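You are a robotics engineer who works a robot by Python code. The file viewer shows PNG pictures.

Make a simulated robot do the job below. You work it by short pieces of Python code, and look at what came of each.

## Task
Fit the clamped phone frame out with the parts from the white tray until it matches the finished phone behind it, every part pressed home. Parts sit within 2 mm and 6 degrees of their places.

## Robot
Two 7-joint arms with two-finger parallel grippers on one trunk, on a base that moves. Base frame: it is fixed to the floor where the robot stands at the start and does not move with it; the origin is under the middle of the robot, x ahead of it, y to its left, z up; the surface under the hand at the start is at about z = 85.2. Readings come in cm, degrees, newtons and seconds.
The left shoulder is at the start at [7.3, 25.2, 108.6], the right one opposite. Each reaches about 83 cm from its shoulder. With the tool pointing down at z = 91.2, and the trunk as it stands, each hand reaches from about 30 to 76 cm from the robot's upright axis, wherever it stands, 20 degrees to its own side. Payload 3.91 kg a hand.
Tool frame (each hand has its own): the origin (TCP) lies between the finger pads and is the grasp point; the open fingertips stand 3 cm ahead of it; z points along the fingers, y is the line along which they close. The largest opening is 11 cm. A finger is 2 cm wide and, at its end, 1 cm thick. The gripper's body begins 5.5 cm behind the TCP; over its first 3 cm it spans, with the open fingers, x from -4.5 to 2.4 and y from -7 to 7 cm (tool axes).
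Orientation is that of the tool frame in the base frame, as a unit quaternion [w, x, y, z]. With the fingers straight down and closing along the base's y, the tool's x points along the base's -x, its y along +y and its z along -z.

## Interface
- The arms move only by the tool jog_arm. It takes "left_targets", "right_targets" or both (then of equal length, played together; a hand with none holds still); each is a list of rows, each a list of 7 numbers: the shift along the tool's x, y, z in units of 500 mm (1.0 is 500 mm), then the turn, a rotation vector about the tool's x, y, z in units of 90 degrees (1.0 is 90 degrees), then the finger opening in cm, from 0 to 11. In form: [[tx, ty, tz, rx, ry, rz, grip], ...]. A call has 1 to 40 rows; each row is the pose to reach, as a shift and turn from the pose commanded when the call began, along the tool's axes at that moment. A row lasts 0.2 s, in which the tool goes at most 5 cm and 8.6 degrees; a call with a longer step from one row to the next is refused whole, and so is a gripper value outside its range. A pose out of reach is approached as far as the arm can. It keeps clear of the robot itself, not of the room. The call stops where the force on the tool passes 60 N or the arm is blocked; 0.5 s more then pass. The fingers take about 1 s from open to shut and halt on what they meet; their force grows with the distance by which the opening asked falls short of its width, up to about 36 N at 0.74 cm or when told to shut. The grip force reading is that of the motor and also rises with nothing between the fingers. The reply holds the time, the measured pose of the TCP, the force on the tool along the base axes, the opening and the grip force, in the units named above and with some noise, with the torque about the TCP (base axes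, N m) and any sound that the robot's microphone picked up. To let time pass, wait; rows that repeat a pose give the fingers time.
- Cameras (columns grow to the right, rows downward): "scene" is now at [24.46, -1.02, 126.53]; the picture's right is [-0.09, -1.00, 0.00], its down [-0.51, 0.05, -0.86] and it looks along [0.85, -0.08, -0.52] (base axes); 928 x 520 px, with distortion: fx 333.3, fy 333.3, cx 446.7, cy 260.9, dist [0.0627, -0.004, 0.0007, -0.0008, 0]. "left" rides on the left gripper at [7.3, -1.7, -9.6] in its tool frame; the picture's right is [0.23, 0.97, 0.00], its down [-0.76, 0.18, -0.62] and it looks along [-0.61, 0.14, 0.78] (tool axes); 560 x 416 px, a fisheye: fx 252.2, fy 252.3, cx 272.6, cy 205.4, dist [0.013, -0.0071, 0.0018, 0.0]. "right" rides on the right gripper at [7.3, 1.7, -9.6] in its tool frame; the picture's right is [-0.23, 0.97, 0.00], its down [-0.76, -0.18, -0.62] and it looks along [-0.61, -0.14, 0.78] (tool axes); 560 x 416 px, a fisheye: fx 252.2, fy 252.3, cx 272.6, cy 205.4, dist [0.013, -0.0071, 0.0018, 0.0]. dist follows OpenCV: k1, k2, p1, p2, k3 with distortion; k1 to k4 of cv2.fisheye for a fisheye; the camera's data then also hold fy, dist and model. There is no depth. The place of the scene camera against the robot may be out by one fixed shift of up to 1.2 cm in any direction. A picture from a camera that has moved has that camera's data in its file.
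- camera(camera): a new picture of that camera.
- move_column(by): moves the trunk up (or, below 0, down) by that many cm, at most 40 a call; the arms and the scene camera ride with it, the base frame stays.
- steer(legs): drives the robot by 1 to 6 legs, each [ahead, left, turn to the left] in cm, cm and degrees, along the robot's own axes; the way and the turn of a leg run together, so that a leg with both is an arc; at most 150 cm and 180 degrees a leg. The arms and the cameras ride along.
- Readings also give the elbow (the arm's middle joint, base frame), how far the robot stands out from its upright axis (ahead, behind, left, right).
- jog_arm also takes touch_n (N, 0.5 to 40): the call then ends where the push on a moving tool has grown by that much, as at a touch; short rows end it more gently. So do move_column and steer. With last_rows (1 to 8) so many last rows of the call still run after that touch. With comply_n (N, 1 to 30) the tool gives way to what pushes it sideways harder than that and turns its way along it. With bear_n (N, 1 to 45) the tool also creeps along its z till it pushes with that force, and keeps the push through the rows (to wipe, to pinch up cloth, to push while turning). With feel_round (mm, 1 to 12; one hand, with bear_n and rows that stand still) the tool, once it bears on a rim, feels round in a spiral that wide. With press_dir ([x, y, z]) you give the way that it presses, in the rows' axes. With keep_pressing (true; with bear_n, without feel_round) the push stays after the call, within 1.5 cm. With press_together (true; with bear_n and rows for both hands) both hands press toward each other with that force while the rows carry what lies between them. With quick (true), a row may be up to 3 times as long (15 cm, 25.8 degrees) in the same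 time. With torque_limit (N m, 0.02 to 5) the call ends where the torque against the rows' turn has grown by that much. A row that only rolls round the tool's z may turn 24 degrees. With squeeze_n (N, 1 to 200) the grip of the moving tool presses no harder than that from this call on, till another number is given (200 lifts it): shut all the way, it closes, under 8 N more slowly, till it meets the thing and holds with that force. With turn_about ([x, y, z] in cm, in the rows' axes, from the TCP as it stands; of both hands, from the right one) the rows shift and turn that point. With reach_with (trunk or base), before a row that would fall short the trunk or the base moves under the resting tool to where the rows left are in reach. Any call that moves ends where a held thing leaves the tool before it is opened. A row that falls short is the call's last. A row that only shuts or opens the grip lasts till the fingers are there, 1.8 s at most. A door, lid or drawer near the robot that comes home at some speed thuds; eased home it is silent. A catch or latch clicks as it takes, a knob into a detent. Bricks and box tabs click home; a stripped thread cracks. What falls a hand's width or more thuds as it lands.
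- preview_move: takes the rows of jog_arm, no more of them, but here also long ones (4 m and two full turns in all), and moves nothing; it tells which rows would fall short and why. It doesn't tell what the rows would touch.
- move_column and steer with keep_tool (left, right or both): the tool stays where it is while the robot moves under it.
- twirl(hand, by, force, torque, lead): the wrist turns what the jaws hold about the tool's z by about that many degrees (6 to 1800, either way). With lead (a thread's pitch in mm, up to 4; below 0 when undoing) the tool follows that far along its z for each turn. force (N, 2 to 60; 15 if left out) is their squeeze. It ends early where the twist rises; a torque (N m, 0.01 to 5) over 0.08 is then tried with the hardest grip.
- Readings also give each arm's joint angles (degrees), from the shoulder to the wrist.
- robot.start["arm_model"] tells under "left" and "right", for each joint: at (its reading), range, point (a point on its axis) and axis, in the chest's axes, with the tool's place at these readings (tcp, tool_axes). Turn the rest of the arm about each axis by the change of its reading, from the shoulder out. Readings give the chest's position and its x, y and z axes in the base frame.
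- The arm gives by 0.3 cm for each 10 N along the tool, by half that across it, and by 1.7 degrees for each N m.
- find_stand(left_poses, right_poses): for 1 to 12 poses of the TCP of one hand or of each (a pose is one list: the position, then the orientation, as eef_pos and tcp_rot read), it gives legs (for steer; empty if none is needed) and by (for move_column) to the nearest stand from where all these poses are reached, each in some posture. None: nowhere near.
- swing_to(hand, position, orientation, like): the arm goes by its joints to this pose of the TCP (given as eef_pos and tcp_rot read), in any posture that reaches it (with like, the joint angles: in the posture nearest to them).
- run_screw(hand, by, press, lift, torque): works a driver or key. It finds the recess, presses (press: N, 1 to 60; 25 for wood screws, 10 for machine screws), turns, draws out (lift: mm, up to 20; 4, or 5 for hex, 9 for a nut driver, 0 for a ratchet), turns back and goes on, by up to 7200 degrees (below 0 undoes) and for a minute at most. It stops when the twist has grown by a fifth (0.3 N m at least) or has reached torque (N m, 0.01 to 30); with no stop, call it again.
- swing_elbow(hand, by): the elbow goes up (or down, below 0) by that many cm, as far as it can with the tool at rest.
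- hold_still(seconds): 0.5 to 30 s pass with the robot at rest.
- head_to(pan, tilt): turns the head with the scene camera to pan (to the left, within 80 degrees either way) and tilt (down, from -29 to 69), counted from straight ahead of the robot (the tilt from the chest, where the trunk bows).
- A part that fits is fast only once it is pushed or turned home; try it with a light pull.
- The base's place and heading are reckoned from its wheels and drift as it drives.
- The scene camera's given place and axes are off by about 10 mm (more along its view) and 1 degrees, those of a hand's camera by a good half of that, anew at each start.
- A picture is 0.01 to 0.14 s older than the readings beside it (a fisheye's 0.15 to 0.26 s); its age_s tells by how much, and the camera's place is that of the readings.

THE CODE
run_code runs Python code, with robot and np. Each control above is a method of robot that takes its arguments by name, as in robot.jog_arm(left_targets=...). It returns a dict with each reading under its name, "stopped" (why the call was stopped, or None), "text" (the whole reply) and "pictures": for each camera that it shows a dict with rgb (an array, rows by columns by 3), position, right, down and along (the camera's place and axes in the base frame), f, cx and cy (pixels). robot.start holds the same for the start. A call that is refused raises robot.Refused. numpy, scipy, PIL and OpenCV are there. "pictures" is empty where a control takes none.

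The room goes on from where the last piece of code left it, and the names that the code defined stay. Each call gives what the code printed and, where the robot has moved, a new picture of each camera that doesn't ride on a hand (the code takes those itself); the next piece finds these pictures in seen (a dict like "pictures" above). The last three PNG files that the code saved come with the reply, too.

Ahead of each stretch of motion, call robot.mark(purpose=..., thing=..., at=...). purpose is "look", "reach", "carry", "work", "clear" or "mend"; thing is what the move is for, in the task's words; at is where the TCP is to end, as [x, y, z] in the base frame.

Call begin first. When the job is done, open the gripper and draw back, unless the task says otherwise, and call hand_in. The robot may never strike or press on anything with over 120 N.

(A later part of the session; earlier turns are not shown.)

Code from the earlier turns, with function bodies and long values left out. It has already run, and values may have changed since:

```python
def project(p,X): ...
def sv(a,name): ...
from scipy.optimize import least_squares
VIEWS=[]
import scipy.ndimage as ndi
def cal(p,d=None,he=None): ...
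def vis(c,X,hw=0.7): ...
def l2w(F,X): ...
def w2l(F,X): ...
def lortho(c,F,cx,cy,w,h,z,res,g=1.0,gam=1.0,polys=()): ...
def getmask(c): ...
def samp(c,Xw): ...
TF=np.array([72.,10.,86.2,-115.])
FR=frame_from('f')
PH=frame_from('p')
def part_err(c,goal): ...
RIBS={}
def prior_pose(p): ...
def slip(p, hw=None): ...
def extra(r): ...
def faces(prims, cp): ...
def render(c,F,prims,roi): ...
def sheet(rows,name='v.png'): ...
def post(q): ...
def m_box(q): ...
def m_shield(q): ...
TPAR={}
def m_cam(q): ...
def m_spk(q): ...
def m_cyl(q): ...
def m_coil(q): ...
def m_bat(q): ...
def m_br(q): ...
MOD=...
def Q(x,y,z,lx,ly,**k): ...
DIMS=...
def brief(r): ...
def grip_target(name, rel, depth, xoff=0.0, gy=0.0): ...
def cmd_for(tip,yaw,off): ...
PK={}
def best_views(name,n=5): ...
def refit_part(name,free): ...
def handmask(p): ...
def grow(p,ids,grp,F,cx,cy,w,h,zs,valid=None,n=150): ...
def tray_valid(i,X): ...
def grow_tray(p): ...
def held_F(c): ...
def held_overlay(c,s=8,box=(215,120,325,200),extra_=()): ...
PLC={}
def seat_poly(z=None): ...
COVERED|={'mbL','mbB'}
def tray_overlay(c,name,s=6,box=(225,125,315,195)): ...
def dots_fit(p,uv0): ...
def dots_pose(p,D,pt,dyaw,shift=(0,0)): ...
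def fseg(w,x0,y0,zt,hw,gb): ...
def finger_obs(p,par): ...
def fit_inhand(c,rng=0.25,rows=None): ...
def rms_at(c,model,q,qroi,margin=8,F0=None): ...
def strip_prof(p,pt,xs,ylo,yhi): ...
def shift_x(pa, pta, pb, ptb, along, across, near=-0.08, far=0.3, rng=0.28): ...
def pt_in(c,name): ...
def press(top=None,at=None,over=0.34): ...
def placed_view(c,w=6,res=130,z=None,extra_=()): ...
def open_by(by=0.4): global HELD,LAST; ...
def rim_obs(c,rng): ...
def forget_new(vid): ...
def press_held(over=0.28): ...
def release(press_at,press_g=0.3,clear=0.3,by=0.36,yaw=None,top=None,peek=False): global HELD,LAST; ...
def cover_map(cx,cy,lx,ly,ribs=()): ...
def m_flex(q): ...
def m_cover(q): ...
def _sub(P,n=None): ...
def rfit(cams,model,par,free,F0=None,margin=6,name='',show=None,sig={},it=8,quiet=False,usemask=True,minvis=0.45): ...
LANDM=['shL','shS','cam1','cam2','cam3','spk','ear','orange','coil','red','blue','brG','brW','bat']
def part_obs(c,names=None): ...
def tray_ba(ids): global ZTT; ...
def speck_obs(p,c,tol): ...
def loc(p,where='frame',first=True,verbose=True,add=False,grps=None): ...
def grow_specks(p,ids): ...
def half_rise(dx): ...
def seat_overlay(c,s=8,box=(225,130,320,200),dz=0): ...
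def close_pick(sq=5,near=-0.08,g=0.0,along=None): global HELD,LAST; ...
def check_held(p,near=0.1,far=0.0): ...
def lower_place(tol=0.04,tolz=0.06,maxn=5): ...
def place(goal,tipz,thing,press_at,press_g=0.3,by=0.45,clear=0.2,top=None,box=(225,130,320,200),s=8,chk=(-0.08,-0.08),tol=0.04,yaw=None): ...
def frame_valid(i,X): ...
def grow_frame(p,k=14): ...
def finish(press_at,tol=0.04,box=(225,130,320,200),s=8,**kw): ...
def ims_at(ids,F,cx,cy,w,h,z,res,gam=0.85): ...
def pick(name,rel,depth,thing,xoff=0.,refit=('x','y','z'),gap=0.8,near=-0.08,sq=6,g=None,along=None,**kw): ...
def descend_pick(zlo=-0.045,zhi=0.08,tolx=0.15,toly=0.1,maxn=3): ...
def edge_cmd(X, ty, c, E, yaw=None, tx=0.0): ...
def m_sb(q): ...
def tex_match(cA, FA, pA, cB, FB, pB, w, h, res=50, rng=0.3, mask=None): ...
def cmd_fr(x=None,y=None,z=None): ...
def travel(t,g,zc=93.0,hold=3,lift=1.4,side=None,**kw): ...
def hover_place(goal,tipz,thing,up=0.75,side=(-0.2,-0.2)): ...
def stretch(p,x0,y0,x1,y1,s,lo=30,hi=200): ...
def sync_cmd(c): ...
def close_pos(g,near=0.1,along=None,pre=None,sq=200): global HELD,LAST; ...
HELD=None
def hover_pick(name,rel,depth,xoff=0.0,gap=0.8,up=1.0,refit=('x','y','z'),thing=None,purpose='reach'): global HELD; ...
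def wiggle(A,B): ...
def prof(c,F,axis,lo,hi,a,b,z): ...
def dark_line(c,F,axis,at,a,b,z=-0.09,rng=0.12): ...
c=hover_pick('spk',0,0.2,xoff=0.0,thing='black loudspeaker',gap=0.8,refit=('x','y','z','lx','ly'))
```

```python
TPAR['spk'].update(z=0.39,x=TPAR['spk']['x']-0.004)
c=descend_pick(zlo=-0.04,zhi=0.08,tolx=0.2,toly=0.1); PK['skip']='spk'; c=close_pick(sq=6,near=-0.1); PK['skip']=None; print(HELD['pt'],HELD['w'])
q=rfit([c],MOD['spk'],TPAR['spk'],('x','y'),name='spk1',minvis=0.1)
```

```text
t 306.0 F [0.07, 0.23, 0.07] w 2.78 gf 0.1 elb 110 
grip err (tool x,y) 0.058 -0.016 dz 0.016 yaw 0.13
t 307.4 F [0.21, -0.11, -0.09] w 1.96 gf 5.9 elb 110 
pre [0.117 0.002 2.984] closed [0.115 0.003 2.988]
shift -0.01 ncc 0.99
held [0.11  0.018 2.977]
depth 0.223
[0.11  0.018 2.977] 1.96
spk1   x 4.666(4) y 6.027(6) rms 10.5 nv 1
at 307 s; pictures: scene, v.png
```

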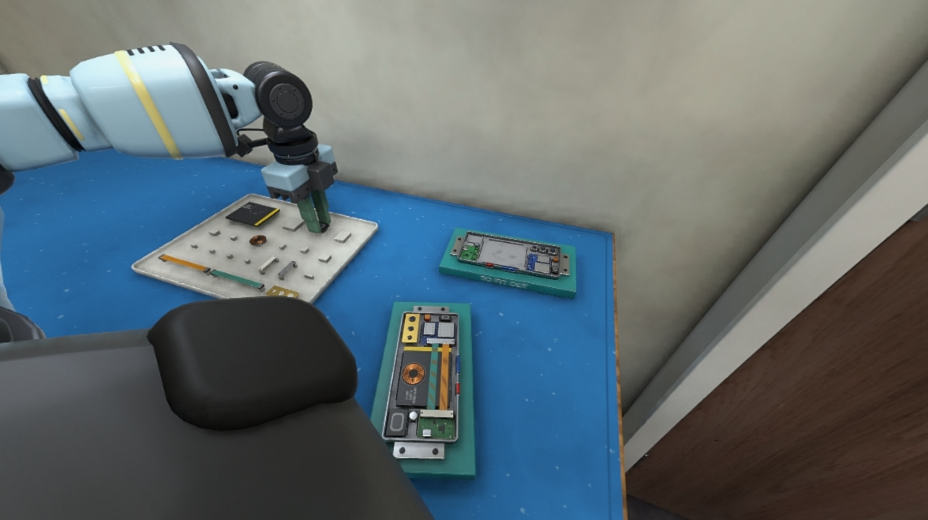

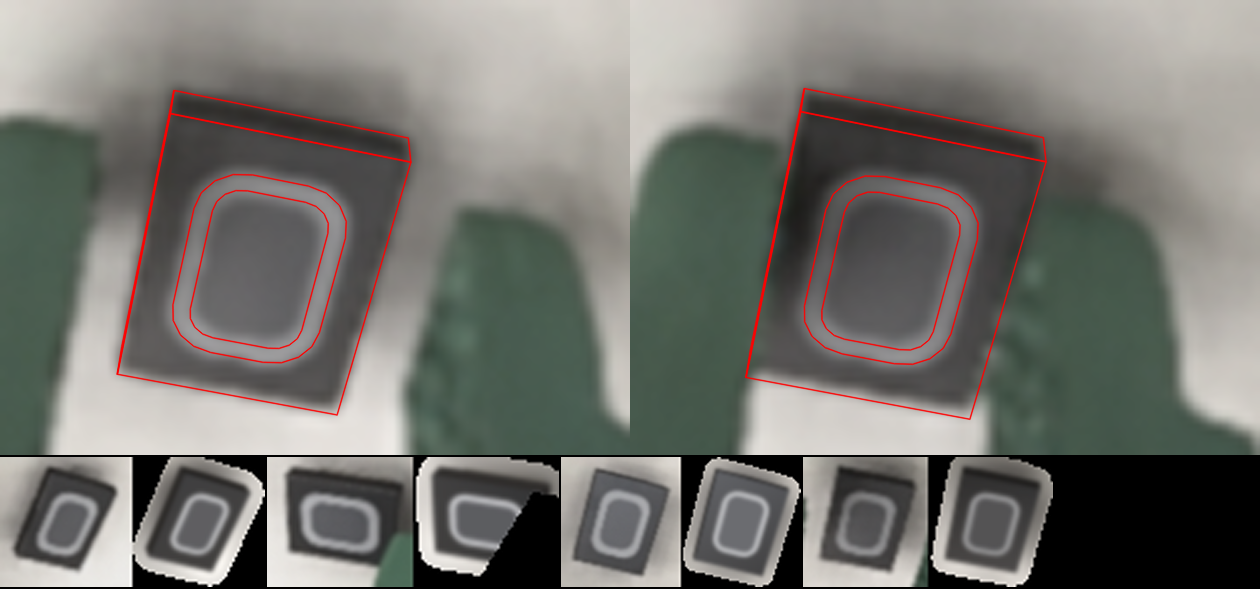

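```python
LANDM.remove('spk'); PLC['stage']=0.0; HELD['pt'][0]+=0.01
c=hover_place([-6.328,2.435,0.295,0.0],0.385,'black loudspeaker',side=(0.22,0.15)); dx,sc=check_held(VIEWS[-1],-0.1,-0.1)
box=(215,110,335,205); a=held_overlay(c,7,box,extra_=[seat_poly(-0.1)])
if abs(dx)<0.045 and sc>0.75:
    c=lower_place(tol=0.045,tolz=0.06,maxn=1); a=np.hstack([a,held_overlay(c,7,box,extra_=[seat_poly(-0.1)])])
    for v in VIEWS[-2:]: print(v['id'],'cmd',w2l(FR,v['cmd'][:3]).round(3),'true-cmd',(w2l(FR,cal(v)['tp'])-w2l(FR,v['cmd'][:3])).round(3),v['q'])
sv(a,'v.png')
```

```text
t 310.9 F [-0.01, 0.12, 0.23] w 1.96 gf 5.7 elb 107 
release top z 0.61, drop 0.31
Traceback (most recent call last):
  File "code122", line 11, in hover_place
    p=look('fr'); c=loc(p,add=True); part_err(c,PLC['rel']); return c
                    ~~~^^^^^^^^^^^^
  File "code74", line 25, in loc
    LO=[] if it==0 and where=='frame' else (line_obs(c,FR,0.2 if it==1 else 0.12) if where=='frame' else rim_obs(c,(0.35,0.2,0.12)[it]))
                                            ~~~~~~~~^^^^^^^^^^^^^^^^^^^^^^^^^^^^^
  File "code41", line 25, in line_obs
    m=ribmeas(c,F,ax,pos,(a,b),z,0.22)
  File "code28", line 10, in ribmeas
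    r=prof(c,F,axis,pos,ra,z,half)
TypeError: prof() missing 1 required positional argument: 'z'
at 311 s; pictures: scene
```

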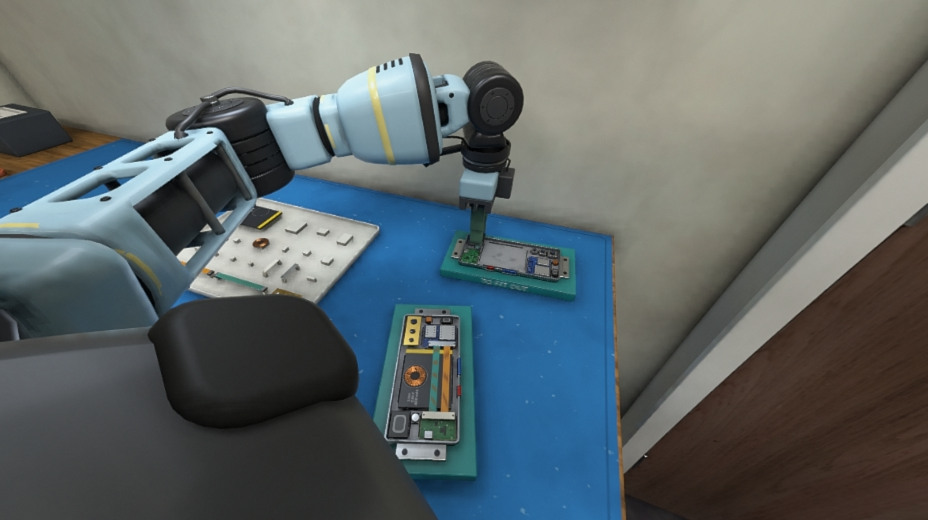

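```python
import linecache
prof2=prof
def dark_line(c,F,axis,at,a,b,z=-0.09,rng=0.12):
    t,v=prof2(c,F,axis,at-0.25,at+0.25,a,b,z)
    if t is None: return None
    d2=ndi.gaussian_filter1d(v,3,order=2); k=np.where(np.abs(t-at)<rng)[0]; i=k[d2[k].argmax()]
    return t[i],d2[i]*9
found=[]
for n in range(1,123):
    L=linecache.getlines('code%d'%n)
    for i,l in enumerate(L):
        if l.startswith('def prof('):
            j=i+1
            while j<len(L) and L[j].startswith((' ','\t')): j+=1
            found.append((n,''.join(L[i:j])))
for n,s_ in found: print(n); print(s_)
```

```text
28
at 311 s; pictures: none, as the robot has not moved
```

```python
exec(found[0][1])
p=VIEWS[-1]; c=loc(p,add=True); part_err(c,PLC['rel']); dx,sc=check_held(VIEWS[-1],-0.1,-0.1)
box=(215,110,335,205); a=held_overlay(c,7,box,extra_=[seat_poly(-0.1)])
def offs(n=2):
    for v in VIEWS[-n:]: print(v['id'],'cmd',w2l(FR,v['cmd'][:3]).round(3),'true-cmd',(w2l(FR,cal(v)['tp'])-w2l(FR,v['cmd'][:3])).round(3),v['q'])
if abs(dx)<0.045 and sc>0.75:
    c=lower_place(tol=0.045,tolz=0.06,maxn=1); a=np.hstack([a,held_overlay(c,7,box,extra_=[seat_poly(-0.1)])]); offs()
sv(a,'v.png')
```

```text
loc v169 frame 0/5 mat 12/13 marks [0.3 0.6] lines 24 (0.09) pts 0.25 sd 0.010 true-cmd [-0.2   0.07 -0.1 ] [0.27 0.08 0.13]
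part at [-6.018  2.51   1.297  0.133] err [-0.31  -0.075 -0.689 -0.133] tip z 1.074 tilt [0.169 0.227]
in-hand check: shift -0.01 ncc 0.98 w 1.96
   off [-0.021 -0.025  0.026  0.136] tip z 0.411 Fz -0.11 
169 cmd [-5.892  2.71   4.375] true-cmd [ 0.005 -0.208 -0.102] [111.7, 60.0, -74.9, 92.7, 86.1, -97.8, -23.4]
170 cmd [-6.202  2.634  3.686] true-cmd [-0.017 -0.233 -0.075] [110.8, 60.6, -75.0, 93.3, 85.8, -97.0, -23.4]
at 312 s; pictures: scene, v.png
```

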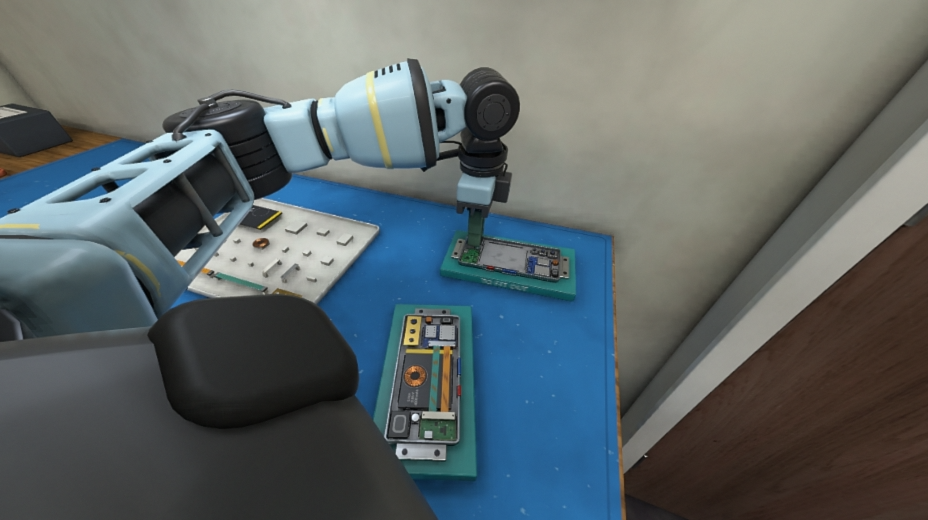

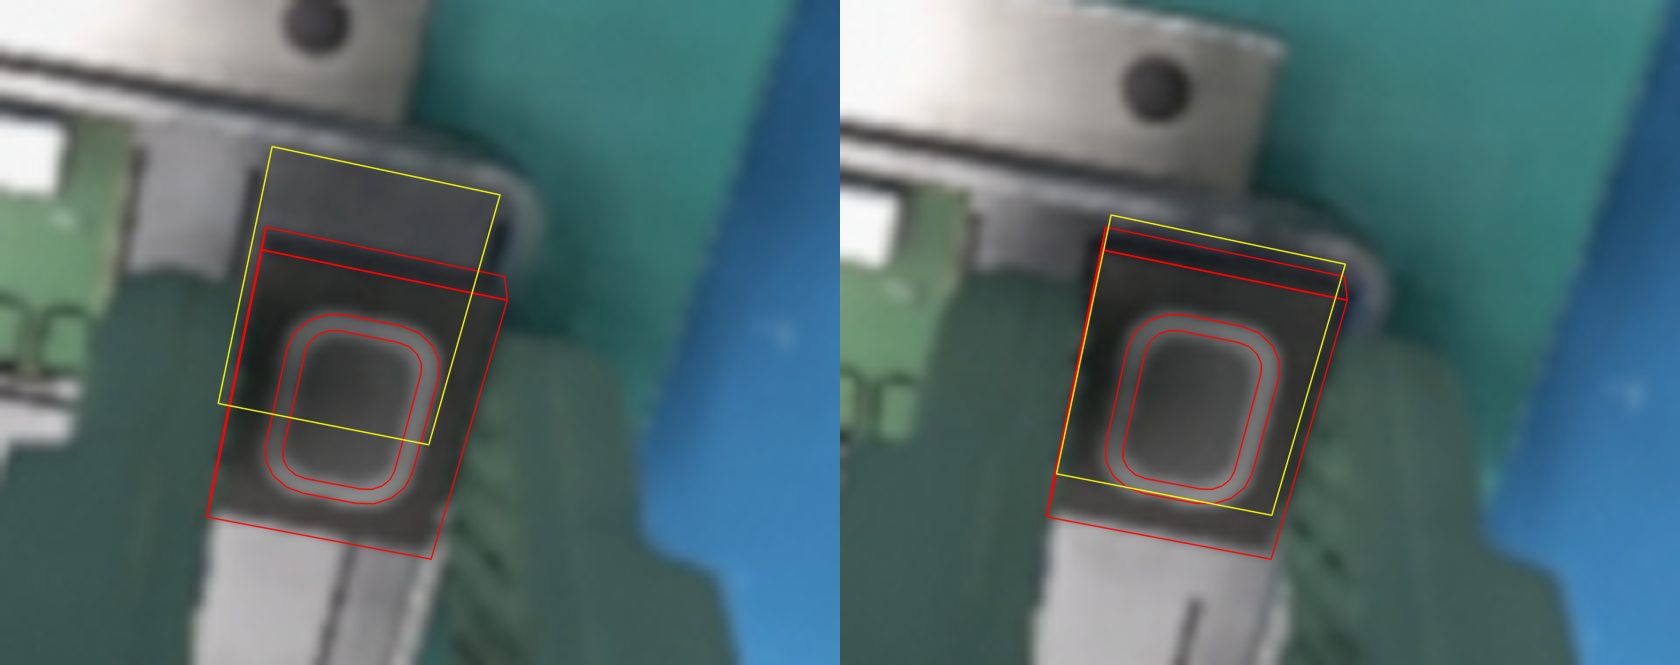

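```python
c=release([-6.3,2.28],press_g=0.0,clear=0.1,by=0.42,peek=True,top=0.5)
cp=cal(VIEWS[PLC['peek']]); sv(seat_overlay(cp,7,box),'v.png')
def seat_fit(cp,free=('x','y')):
    g=PLC['goal']; q=dict(PLC['s']); dz=g[2]-q['z']; F0=FR.copy(); F0=np.array(F0,float); F0[2]+=dz
    q.update(x=g[0],y=g[1],yaw=g[3]); m=MOD[PLC['name']]
    return rfit([cp],lambda q:[a for a in m(q) if not a[-1].startswith('post')],q,free,F0=F0,name='seat',minvis=0.1,margin=2)
q=seat_fit(cp)
```

```text
t 313.4 F [0.13, -0.22, 0.11] w 2.37 gf 0.0 elb 107 
after opening: picture shift 0.15 (= drop 0.26) ncc 0.95 tip moved [ 0.004 -0.001  0.001]
t 315.3 F [-0.01, 0.29, 0.17] w 0.0 gf 27.1 elb 107 
tip [-6.401  2.372  0.91 ]
seat   x -6.324(6) y 2.438(5) rms 13.4 nv 1
at 315 s; pictures: scene, v.png
```

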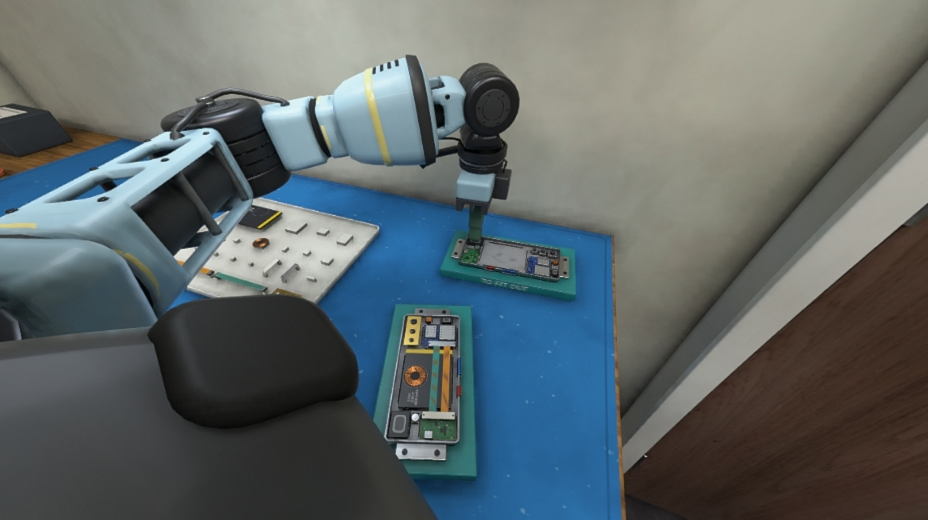

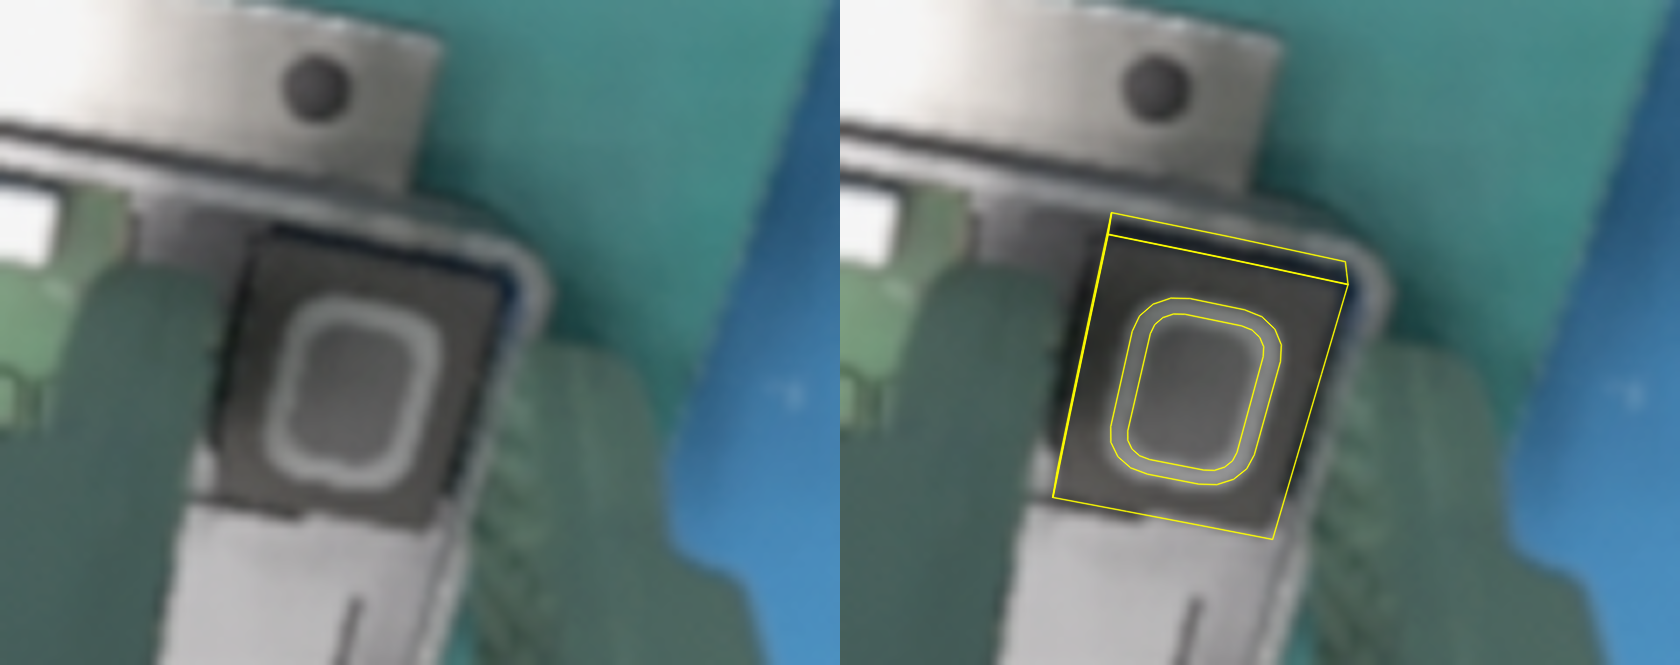

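```python
r=press(top=0.30,at=[-6.3,2.3])
```

```text
t 317.0 F [0.07, 1.48, 6.17] w 0.0 gf 26.9 elb 106 ['heard: snap']
pressed: tip [-6.215  2.225  0.243] M [0.02, -0.03, -0.01] HEARD snap
at 317 s; pictures: scene
```

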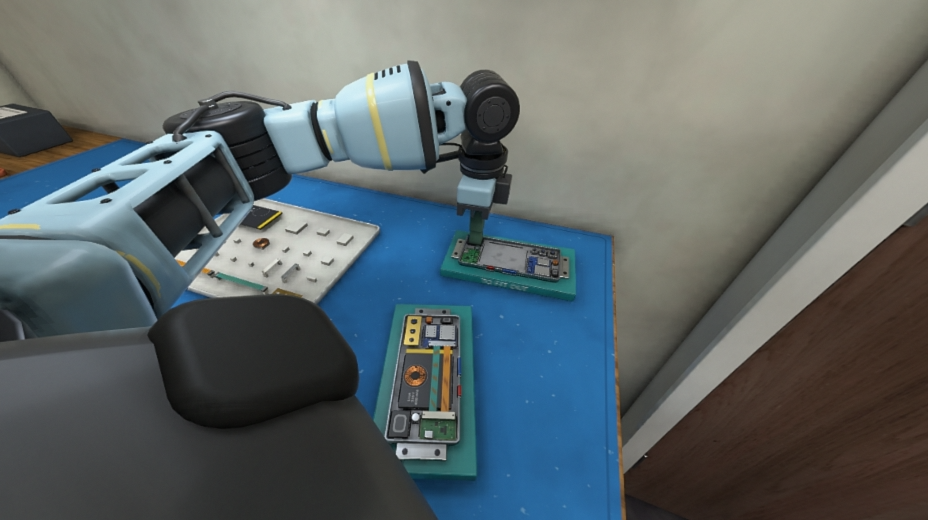

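```python
cover_map(-6.33,2.435,2.6,2.0,['spR','spT']); grow_frame(VIEWS[-1]); print(RIBS.keys(),COVERED)
PK['skip']=None
c=hover_pick('bat',0,0.2,xoff=0.0,thing='battery',gap=0.8,refit=('x','y','z','lx','ly','yaw')); grow_tray(VIEWS[-1])
sheet([tray_overlay(c,'bat',5,(170,70,380,240))]+PK['rows'])
```

```text
grew frame 2
dict_keys(['batL', 'batR', 'batT', 'batB', 'mbL', 'mbB', 'c1L', 'c1R', 'c1T', 'c2L', 'c2R', 'c3L', 'c3R', 'c3B', 'oL', 'oR', 'eL', 'eR', 'vL', 'vR', 'vT', 'vB', 'spR', 'sbL', 'spT', 'sbT']) {'c2R', 'vL', 'vT', 'oL', 'vB', 'mbB', 'spR', 'sbL', 'c3B', 'mbL', 'eL', 'spT', 'c3R', 'c3L', 'vR', 'c1R', 'c1T', 'sbT', 'eR', 'c1L', 'oR', 'c2L'}
t 321.1 F [-0.04, -0.08, 0.04] w 6.52 gf 0.0 elb 110 
loc v174 tray 10/16 matT 11/14 marks [0.4] lines 4 (0.03) pts 0.18 sd 0.010 true-cmd [-0.3   0.03 -0.04] [ 0.04 -0.01 -0.17]
bat[139, 10, 77, 54, 174] x -9.298(1) y 5.151(1) z 0.346(2) lx 7.136(2) ly 5.744(2) yaw -0.501(21) rms 11.2 nv 5
grew 2 7
at 321 s; pictures: scene, v.png
```

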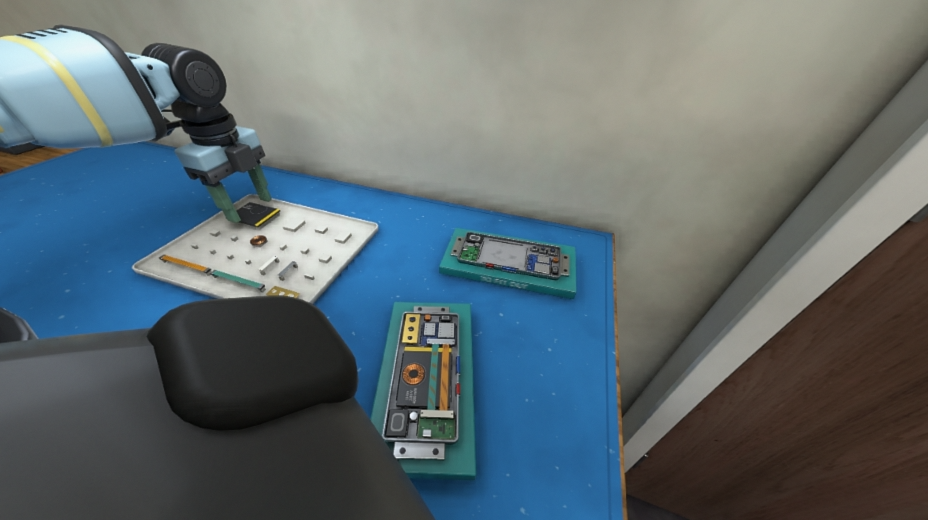

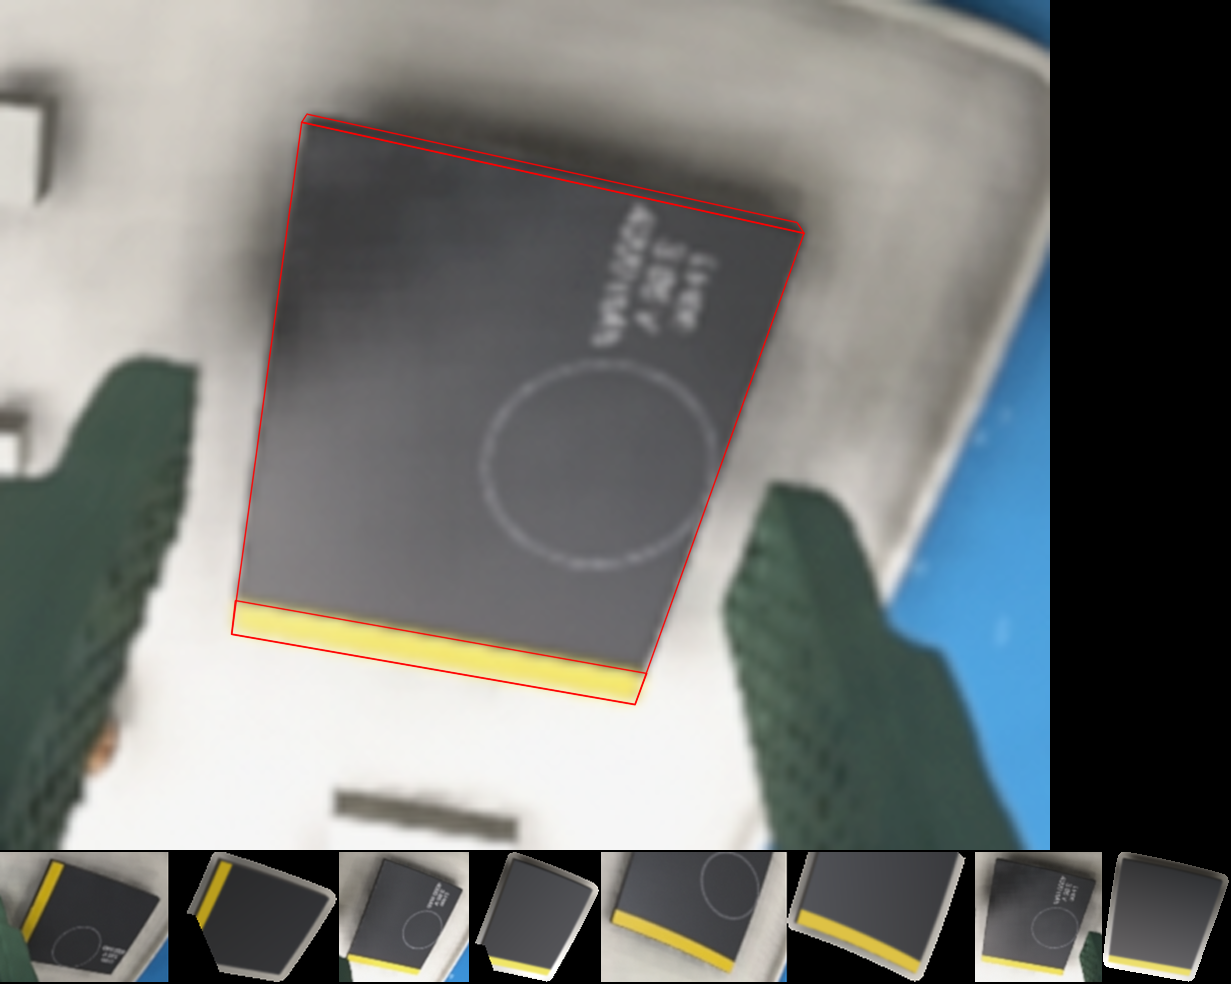

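```python
def ring_fit(c,F,x,y,z,r0,sign=1,rng=0.2,n=48):
    P=[]
    for t in np.linspace(0,2*np.pi,n,endpoint=False):
        rr=np.arange(r0-rng,r0+rng,0.01); ts=t+np.linspace(-0.05,0.05,5)
        X=np.stack([x+rr[:,None]*np.cos(ts),y+rr[:,None]*np.sin(ts),np.full((len(rr),5),z)],-1)
        v,uv=samp(c,l2w(F,X)); u=uv[[0,-1],2].round().astype(int)
        if u.min()<2 or u[:,0].max()>557 or u[:,1].max()>413 or not getmask(c)[u[:,1],u[:,0]].all(): continue
        d2=-sign*ndi.gaussian_filter1d(v.mean((1,2)),4,order=2,mode='nearest'); i=d2.argmax()
        if 3<i<len(rr)-4: P.append((x+rr[i]*np.cos(t),y+rr[i]*np.sin(t)))
    P=np.array(P); s_=least_squares(lambda a:np.hypot(*(P-a[:2]).T)-a[2],[x,y,r0],loss='cauchy',f_scale=0.015)
    return s_.x,len(P),np.median(np.abs(s_.fun))
q=TPAR['bat']
for i in (174,77,54,139):
    try: print(i,ring_fit(cal(VIEWS[i]),TF,q['x'],q['y']+1.4,q['z'],1.38),w2l(TF,cal(VIEWS[i])['position']).round(1))
    except Exception as e: print(i,'-')
DIMS['bat']=(7.16,5.76)
c=descend_pick(zlo=-0.04,zhi=0.08,tolx=0.2,toly=0.12)
print(ring_fit(c,TF,q['x'],q['y']+1.4,q['z'],1.38))
```

```text
174 (array([-9.295,  6.55 ,  1.422]), 42, np.float64(0.004795003070429682)) [-16.5   3.8  14. ]
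77 (array([-9.299,  6.559,  1.42 ]), 41, np.float64(0.005432406466212791)) [-14.9  -2.7  14.2]
54 (array([-9.303,  6.578,  1.418]), 34, np.float64(0.0026976546095081044)) [-5.6 -1.6 14. ]
139 (array([-9.302,  6.575,  1.417]), 41, np.float64(0.0051489003408786704)) [-8.  -6.6 14. ]
t 322.6 F [-0.33, -0.13, -0.05] w 6.52 gf 0.1 elb 110 
grip err (tool x,y) -0.051 -0.039 dz -0.012 yaw -0.24
(array([-9.287,  6.549,  1.421]), 43, np.float64(0.003229178193669968))
at 323 s; pictures: scene
```

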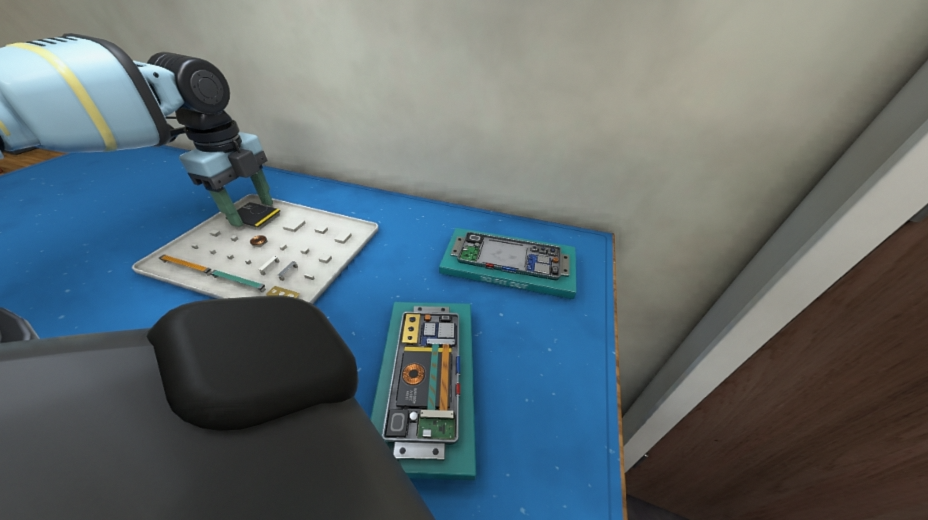

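```python
TPAR['bat'].update(x=-9.307,z=0.355)
PK['skip']='bat'; c=close_pick(sq=12,near=-0.2,along=3.2); PK['skip']=None; print(HELD['pt'],HELD['w'])
print(ring_fit(c,held_F(c),0,1.4,TPAR['bat']['z'],1.42))
sv(held_overlay(c,5,(170,70,380,240)),'v.png')
```

```text
t 324.2 F [0.15, 0.08, 0.09] w 5.73 gf 9.8 elb 110 
pre [ 0.018 -0.021  3.003] closed [ 0.004 -0.015  3.004]
shift 0.02 ncc 0.89
depth 0.197
[0.024 0.018 3.003] 5.73
(array([0.017, 1.368, 1.422]), 38, np.float64(0.005090862829729259))
at 324 s; pictures: scene, v.png
```

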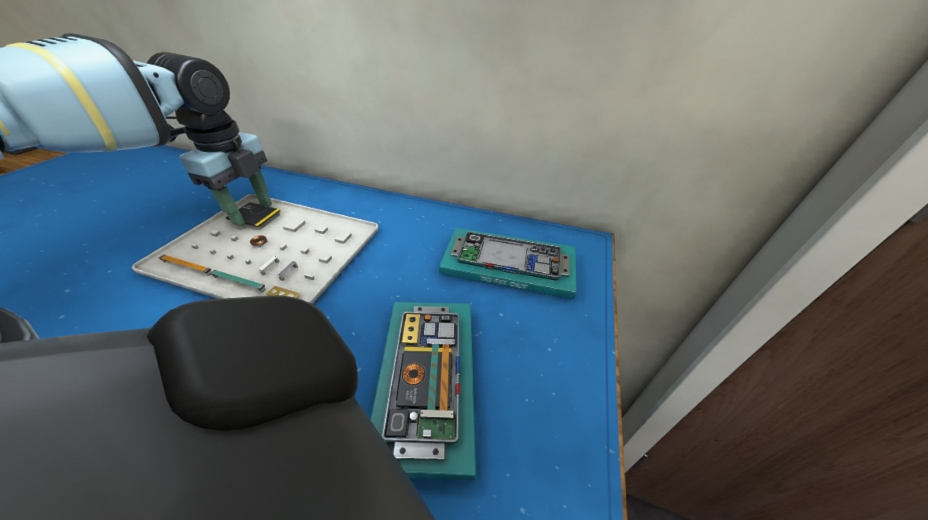

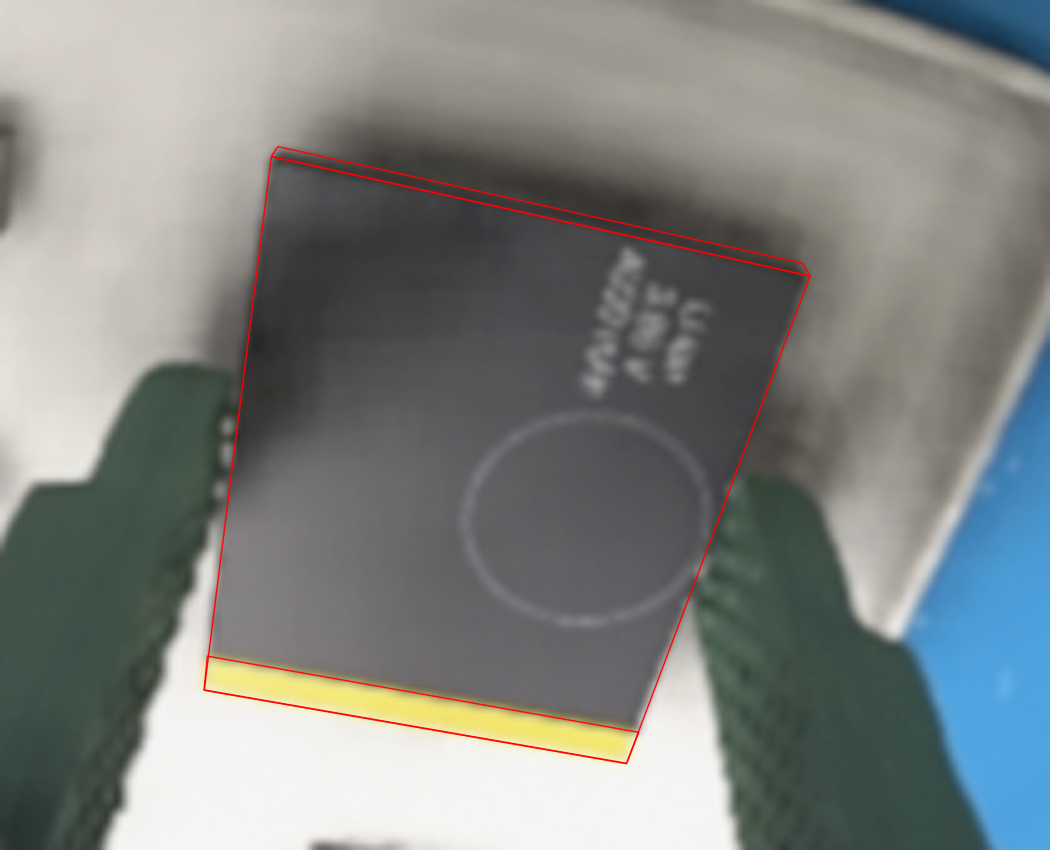

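```python
LANDM.remove('bat'); HELD['pt'][0]=0.008; HELD['pt'][1]=-0.005
c=hover_place([-1.033,-0.012,0.24,0.0],0.385,'battery',side=(0.22,0.18))
print(ring_fit(c,held_F(c),0,1.4,TPAR['bat']['z'],1.42))
box=(170,80,380,250); sv(held_overlay(c,5,box,extra_=[seat_poly(-0.1)]),'v.png')
q=rfit([c],lambda q:[a for a in m_bat(q) if not a[-1].startswith('post')],dict(HELD['s'],x=0,y=0,yaw=0),('x','y','yaw'),F0=held_F(c),name='held',minvis=0.1,margin=3)
```

```text
t 328.5 F [-0.09, -0.11, -0.54] w 5.73 gf 9.7 elb 107 
release top z 0.58, drop 0.34
loc v177 frame 6/9 mat 9/10 marks [0.3 0.3] lines 16 (0.12) pts 0.20 sd 0.011 true-cmd [-0.18  0.1  -0.13] [-0.17 -0.01 -0.03]
part at [-0.74   0.106  1.24  -0.031] err [-0.293 -0.118 -0.658  0.031] tip z 1.043 tilt [-0.071 -0.151]
(array([0.004, 1.395, 1.424]), 38, np.float64(0.006273185875086962))
held   x 0.010(3) y 0.072(6) yaw -0.350(70) rms 12.2 nv 1
at 329 s; pictures: scene, v.png
```

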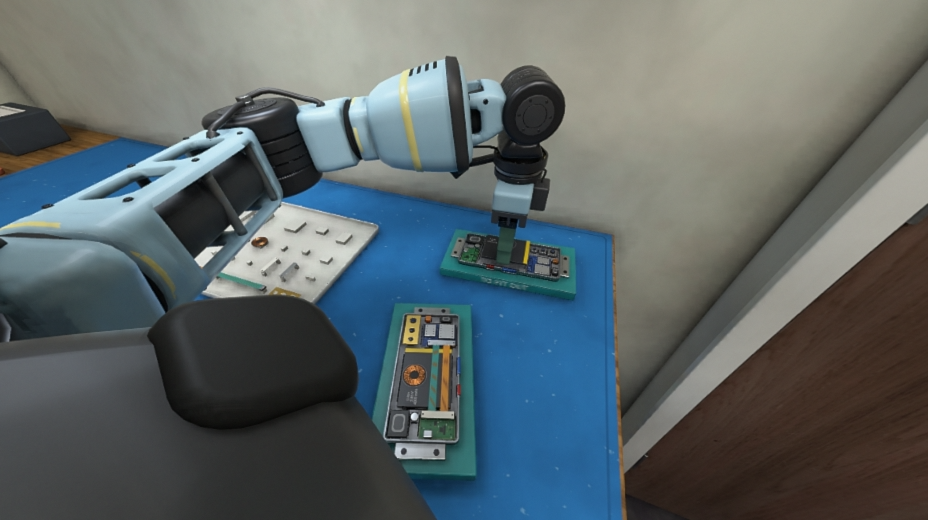

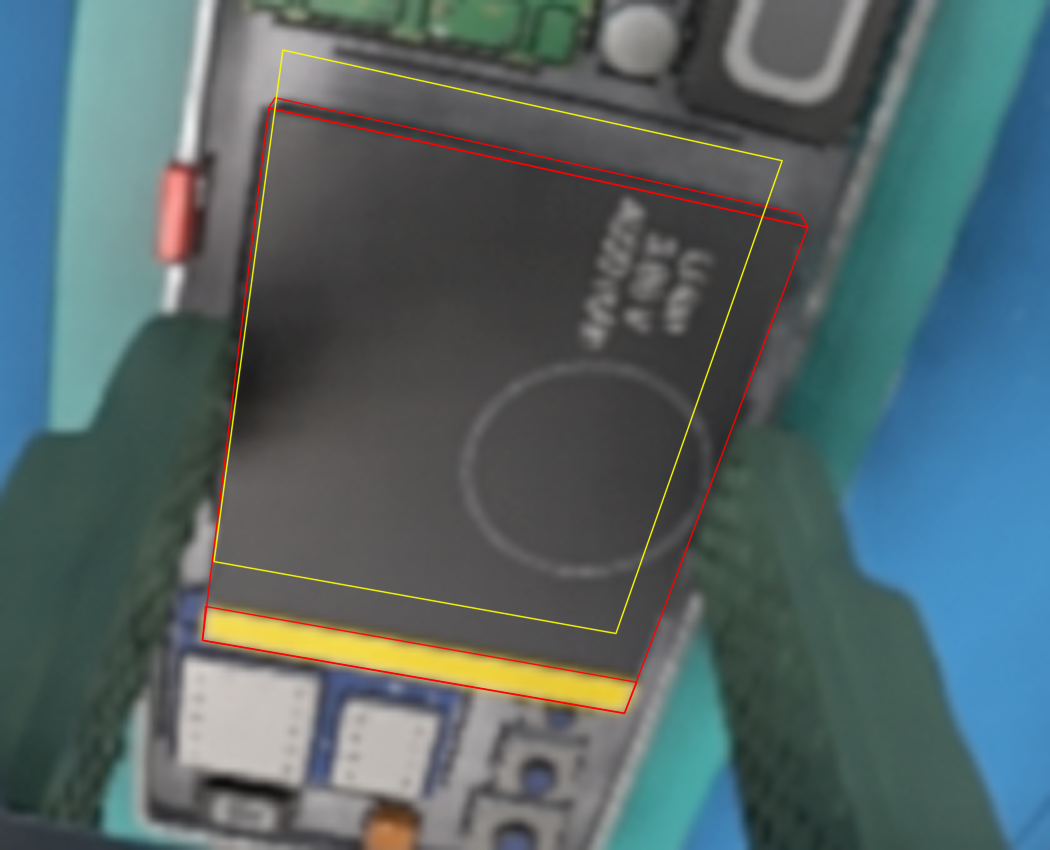

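```python
def edge_at(c,F,axis,at,a,b,z,sign,ch=None,rng=0.2):
    o=np.arange(-rng,rng+1e-6,0.01); t=np.linspace(a,b,31); X=np.zeros((len(o),len(t),3)); X[...,2]=z; X[...,axis]=at+o[:,None]; X[...,1-axis]=t[None,:]
    v,uv=samp(c,l2w(F,X)); g=v.mean((1,2)) if ch is None else v.mean(1)@np.array(ch,float)
    d=sign*ndi.gaussian_filter1d(g,2.5,order=1,mode='nearest'); w=np.clip(d-0.5*d.max(),0,None); return at+(w*o).sum()/w.sum()
def stripe(c,F,z,x0=0.,y0=0.):
    e=[edge_at(c,F,0,x0+3.0,y0+y-0.5,y0+y+0.5,z,1) for y in (-2.1,-0.7,0.7,2.1)]; k=np.polyfit([-2.1,-0.7,0.7,2.1],e,1); return np.round(e,3),'yaw %.2f'%np.degrees(-k[0])
print('held',stripe(c,held_F(c),TPAR['bat']['z']))
q=TPAR['bat']; print('tray',stripe(cal(VIEWS[175]),TF,q['z'],q['x'],q['y']))
for i in range(4):
    if vis(cal(VIEWS[i]),l2w(PH,[2,0,0.24]),0.2): print('phone',i,stripe(cal(VIEWS[i]),PH,0.24,-1.033,0))
c=lower_place(tol=0.045,tolz=0.06,maxn=1); offs()
print('held',stripe(c,held_F(c),TPAR['bat']['z']),ring_fit(c,held_F(c),0,1.4,TPAR['bat']['z'],1.42))
sv(held_overlay(c,5,box,extra_=[seat_poly(-0.1)]),'v.png')
```

```text
held (array([3.009, 3.009, 3.009, 3.007]), 'yaw 0.03')
tray (array([-6.326, -6.312, -6.297, -6.282]), 'yaw -0.61')
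phone 0 (array([2.028, 1.969, 1.979, 2.004]), 'yaw 0.26')
phone 1 (array([1.989, 1.985, 1.987, 1.983]), 'yaw 0.07')
phone 2 (array([1.981, 1.972, 1.988, 1.977]), 'yaw -0.01')
phone 3 (array([1.977, 1.974, 1.953, 1.95 ]), 'yaw 0.41')
   off [-0.006 -0.003  0.077 -0.07 ] tip z 0.462 Fz -0.26 
177 cmd [-0.709  0.316  4.375] true-cmd [-0.031 -0.209 -0.132] [113.3, 54.1, -76.4, 94.2, 86.2, -97.7, -16.1]
178 cmd [-1.002  0.198  3.717] true-cmd [-0.04  -0.214 -0.055] [112.6, 54.7, -76.5, 94.9, 85.9, -97.0, -16.1]
held (array([3.01 , 3.012, 3.012, 3.011]), 'yaw -0.01') (array([0.003, 1.393, 1.425]), 38, np.float64(0.0040546660605600415))
at 330 s; pictures: scene, v.png
```

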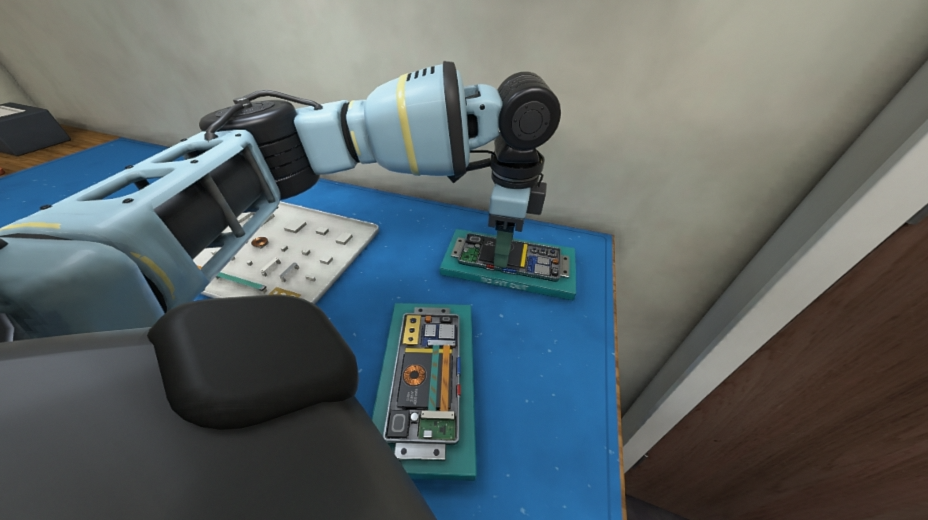

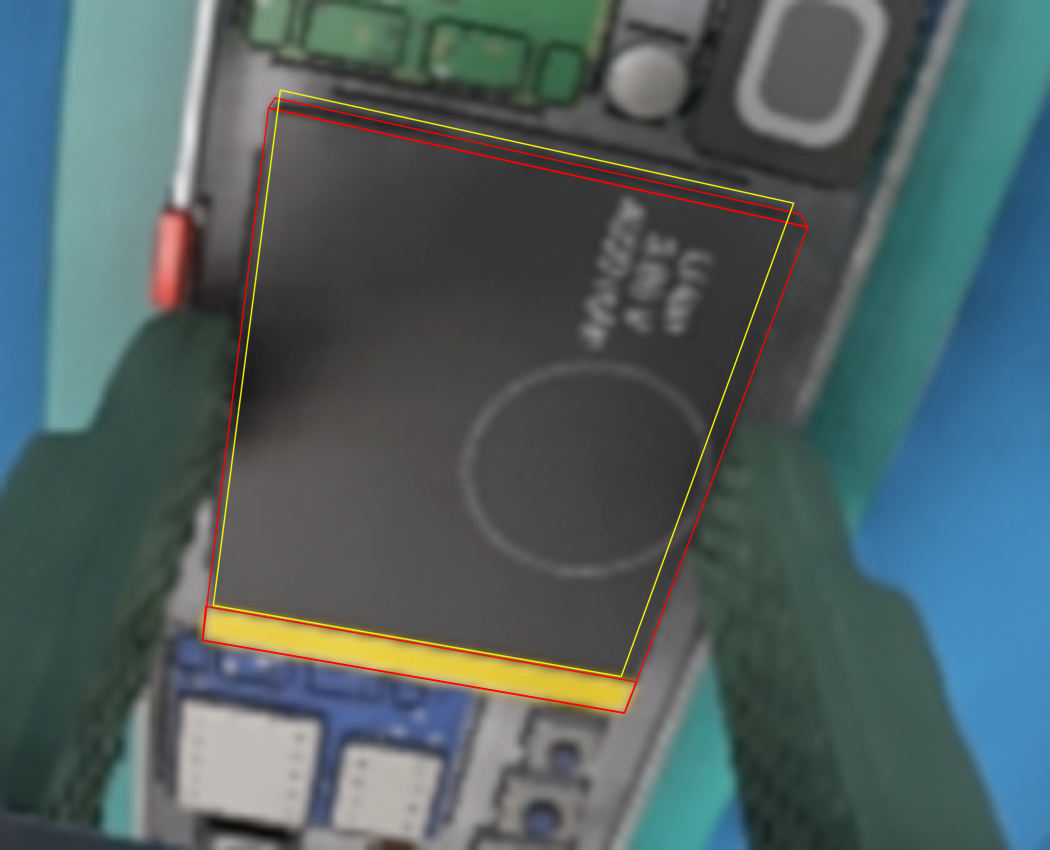

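```python
c=release([-1.03,-0.01],press_g=0.0,clear=0.05,by=0.42,peek=True,top=0.5)
cp=cal(VIEWS[PLC['peek']]); sv(seat_overlay(cp,4,box),'v.png')
print(stripe(cp,FR,0.24,-1.033,0),ring_fit(cp,FR,-1.033,1.39,0.24,1.42))
```

```text
t 331.0 F [0.38, 0.13, 0.0] w 6.16 gf 0.0 elb 106 
after opening: picture shift 0.28 (= drop 0.48) ncc 0.97 tip moved [-0.021 -0.05   0.004]
t 333.3 F [0.04, 0.11, 0.11] w 0.01 gf 25.4 elb 106 
tip [-0.927  0.035  0.802]
(array([1.989, 1.99 , 1.991, 1.994]), 'yaw -0.06') (array([-1.016,  1.353,  1.421]), 43, np.float64(0.0046451445305637495))
at 333 s; pictures: scene, v.png
```

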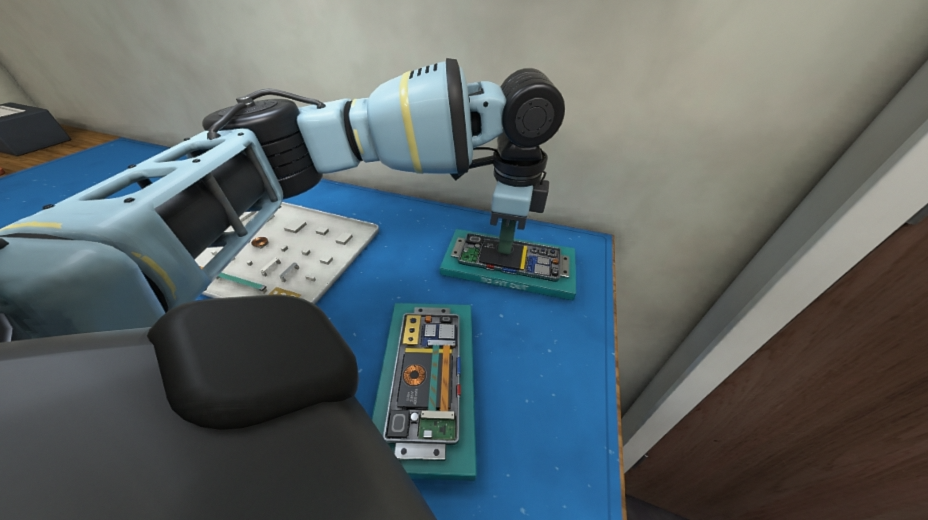

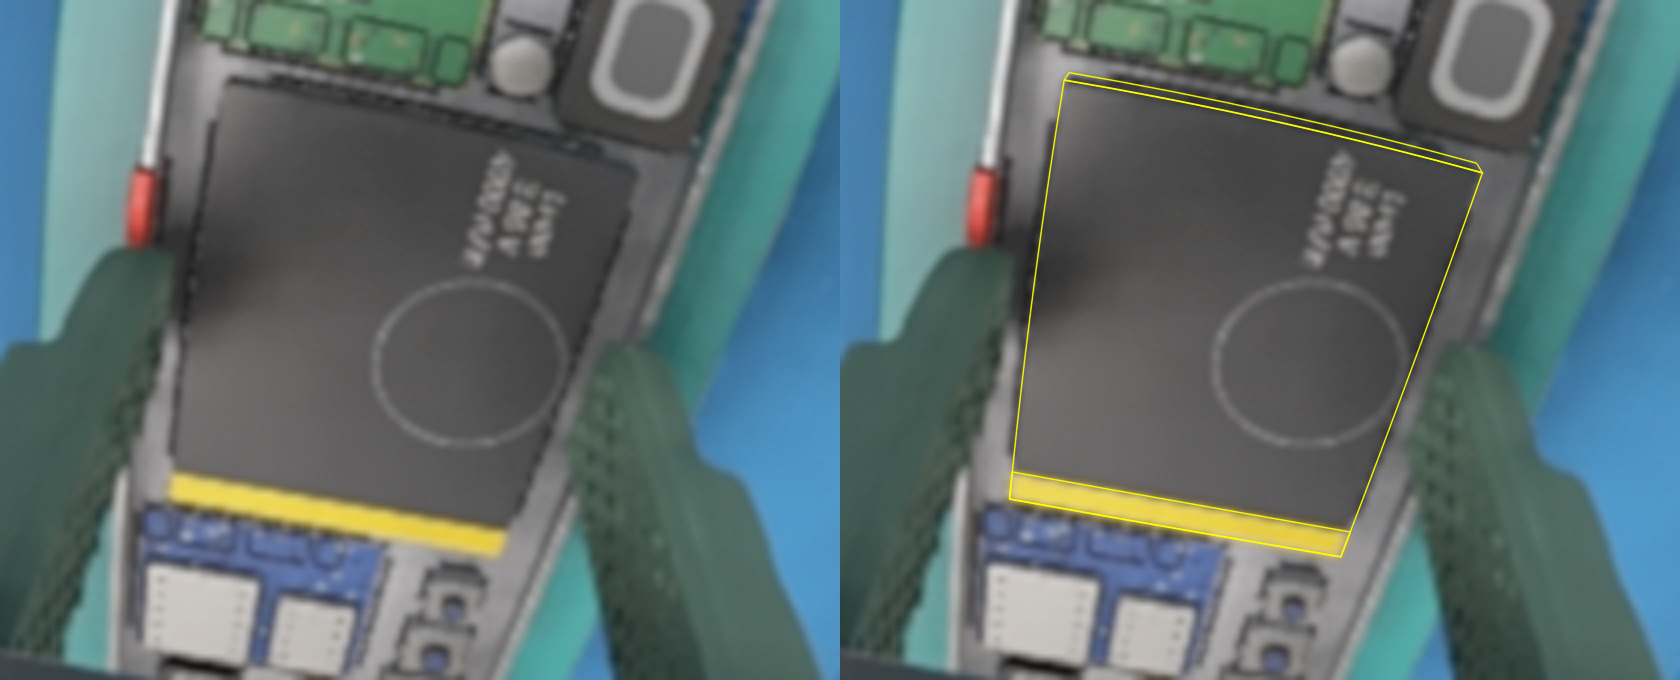

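```python
r=press(top=0.245,at=[-1.0,0.0])
```

```text
t 335.0 F [0.53, 1.06, 5.79] w 0.01 gf 25.4 elb 106 
pressed: tip [-1.036 -0.001  0.202] M [0.0, 0.03, -0.05] HEARD None
at 335 s; pictures: scene
```

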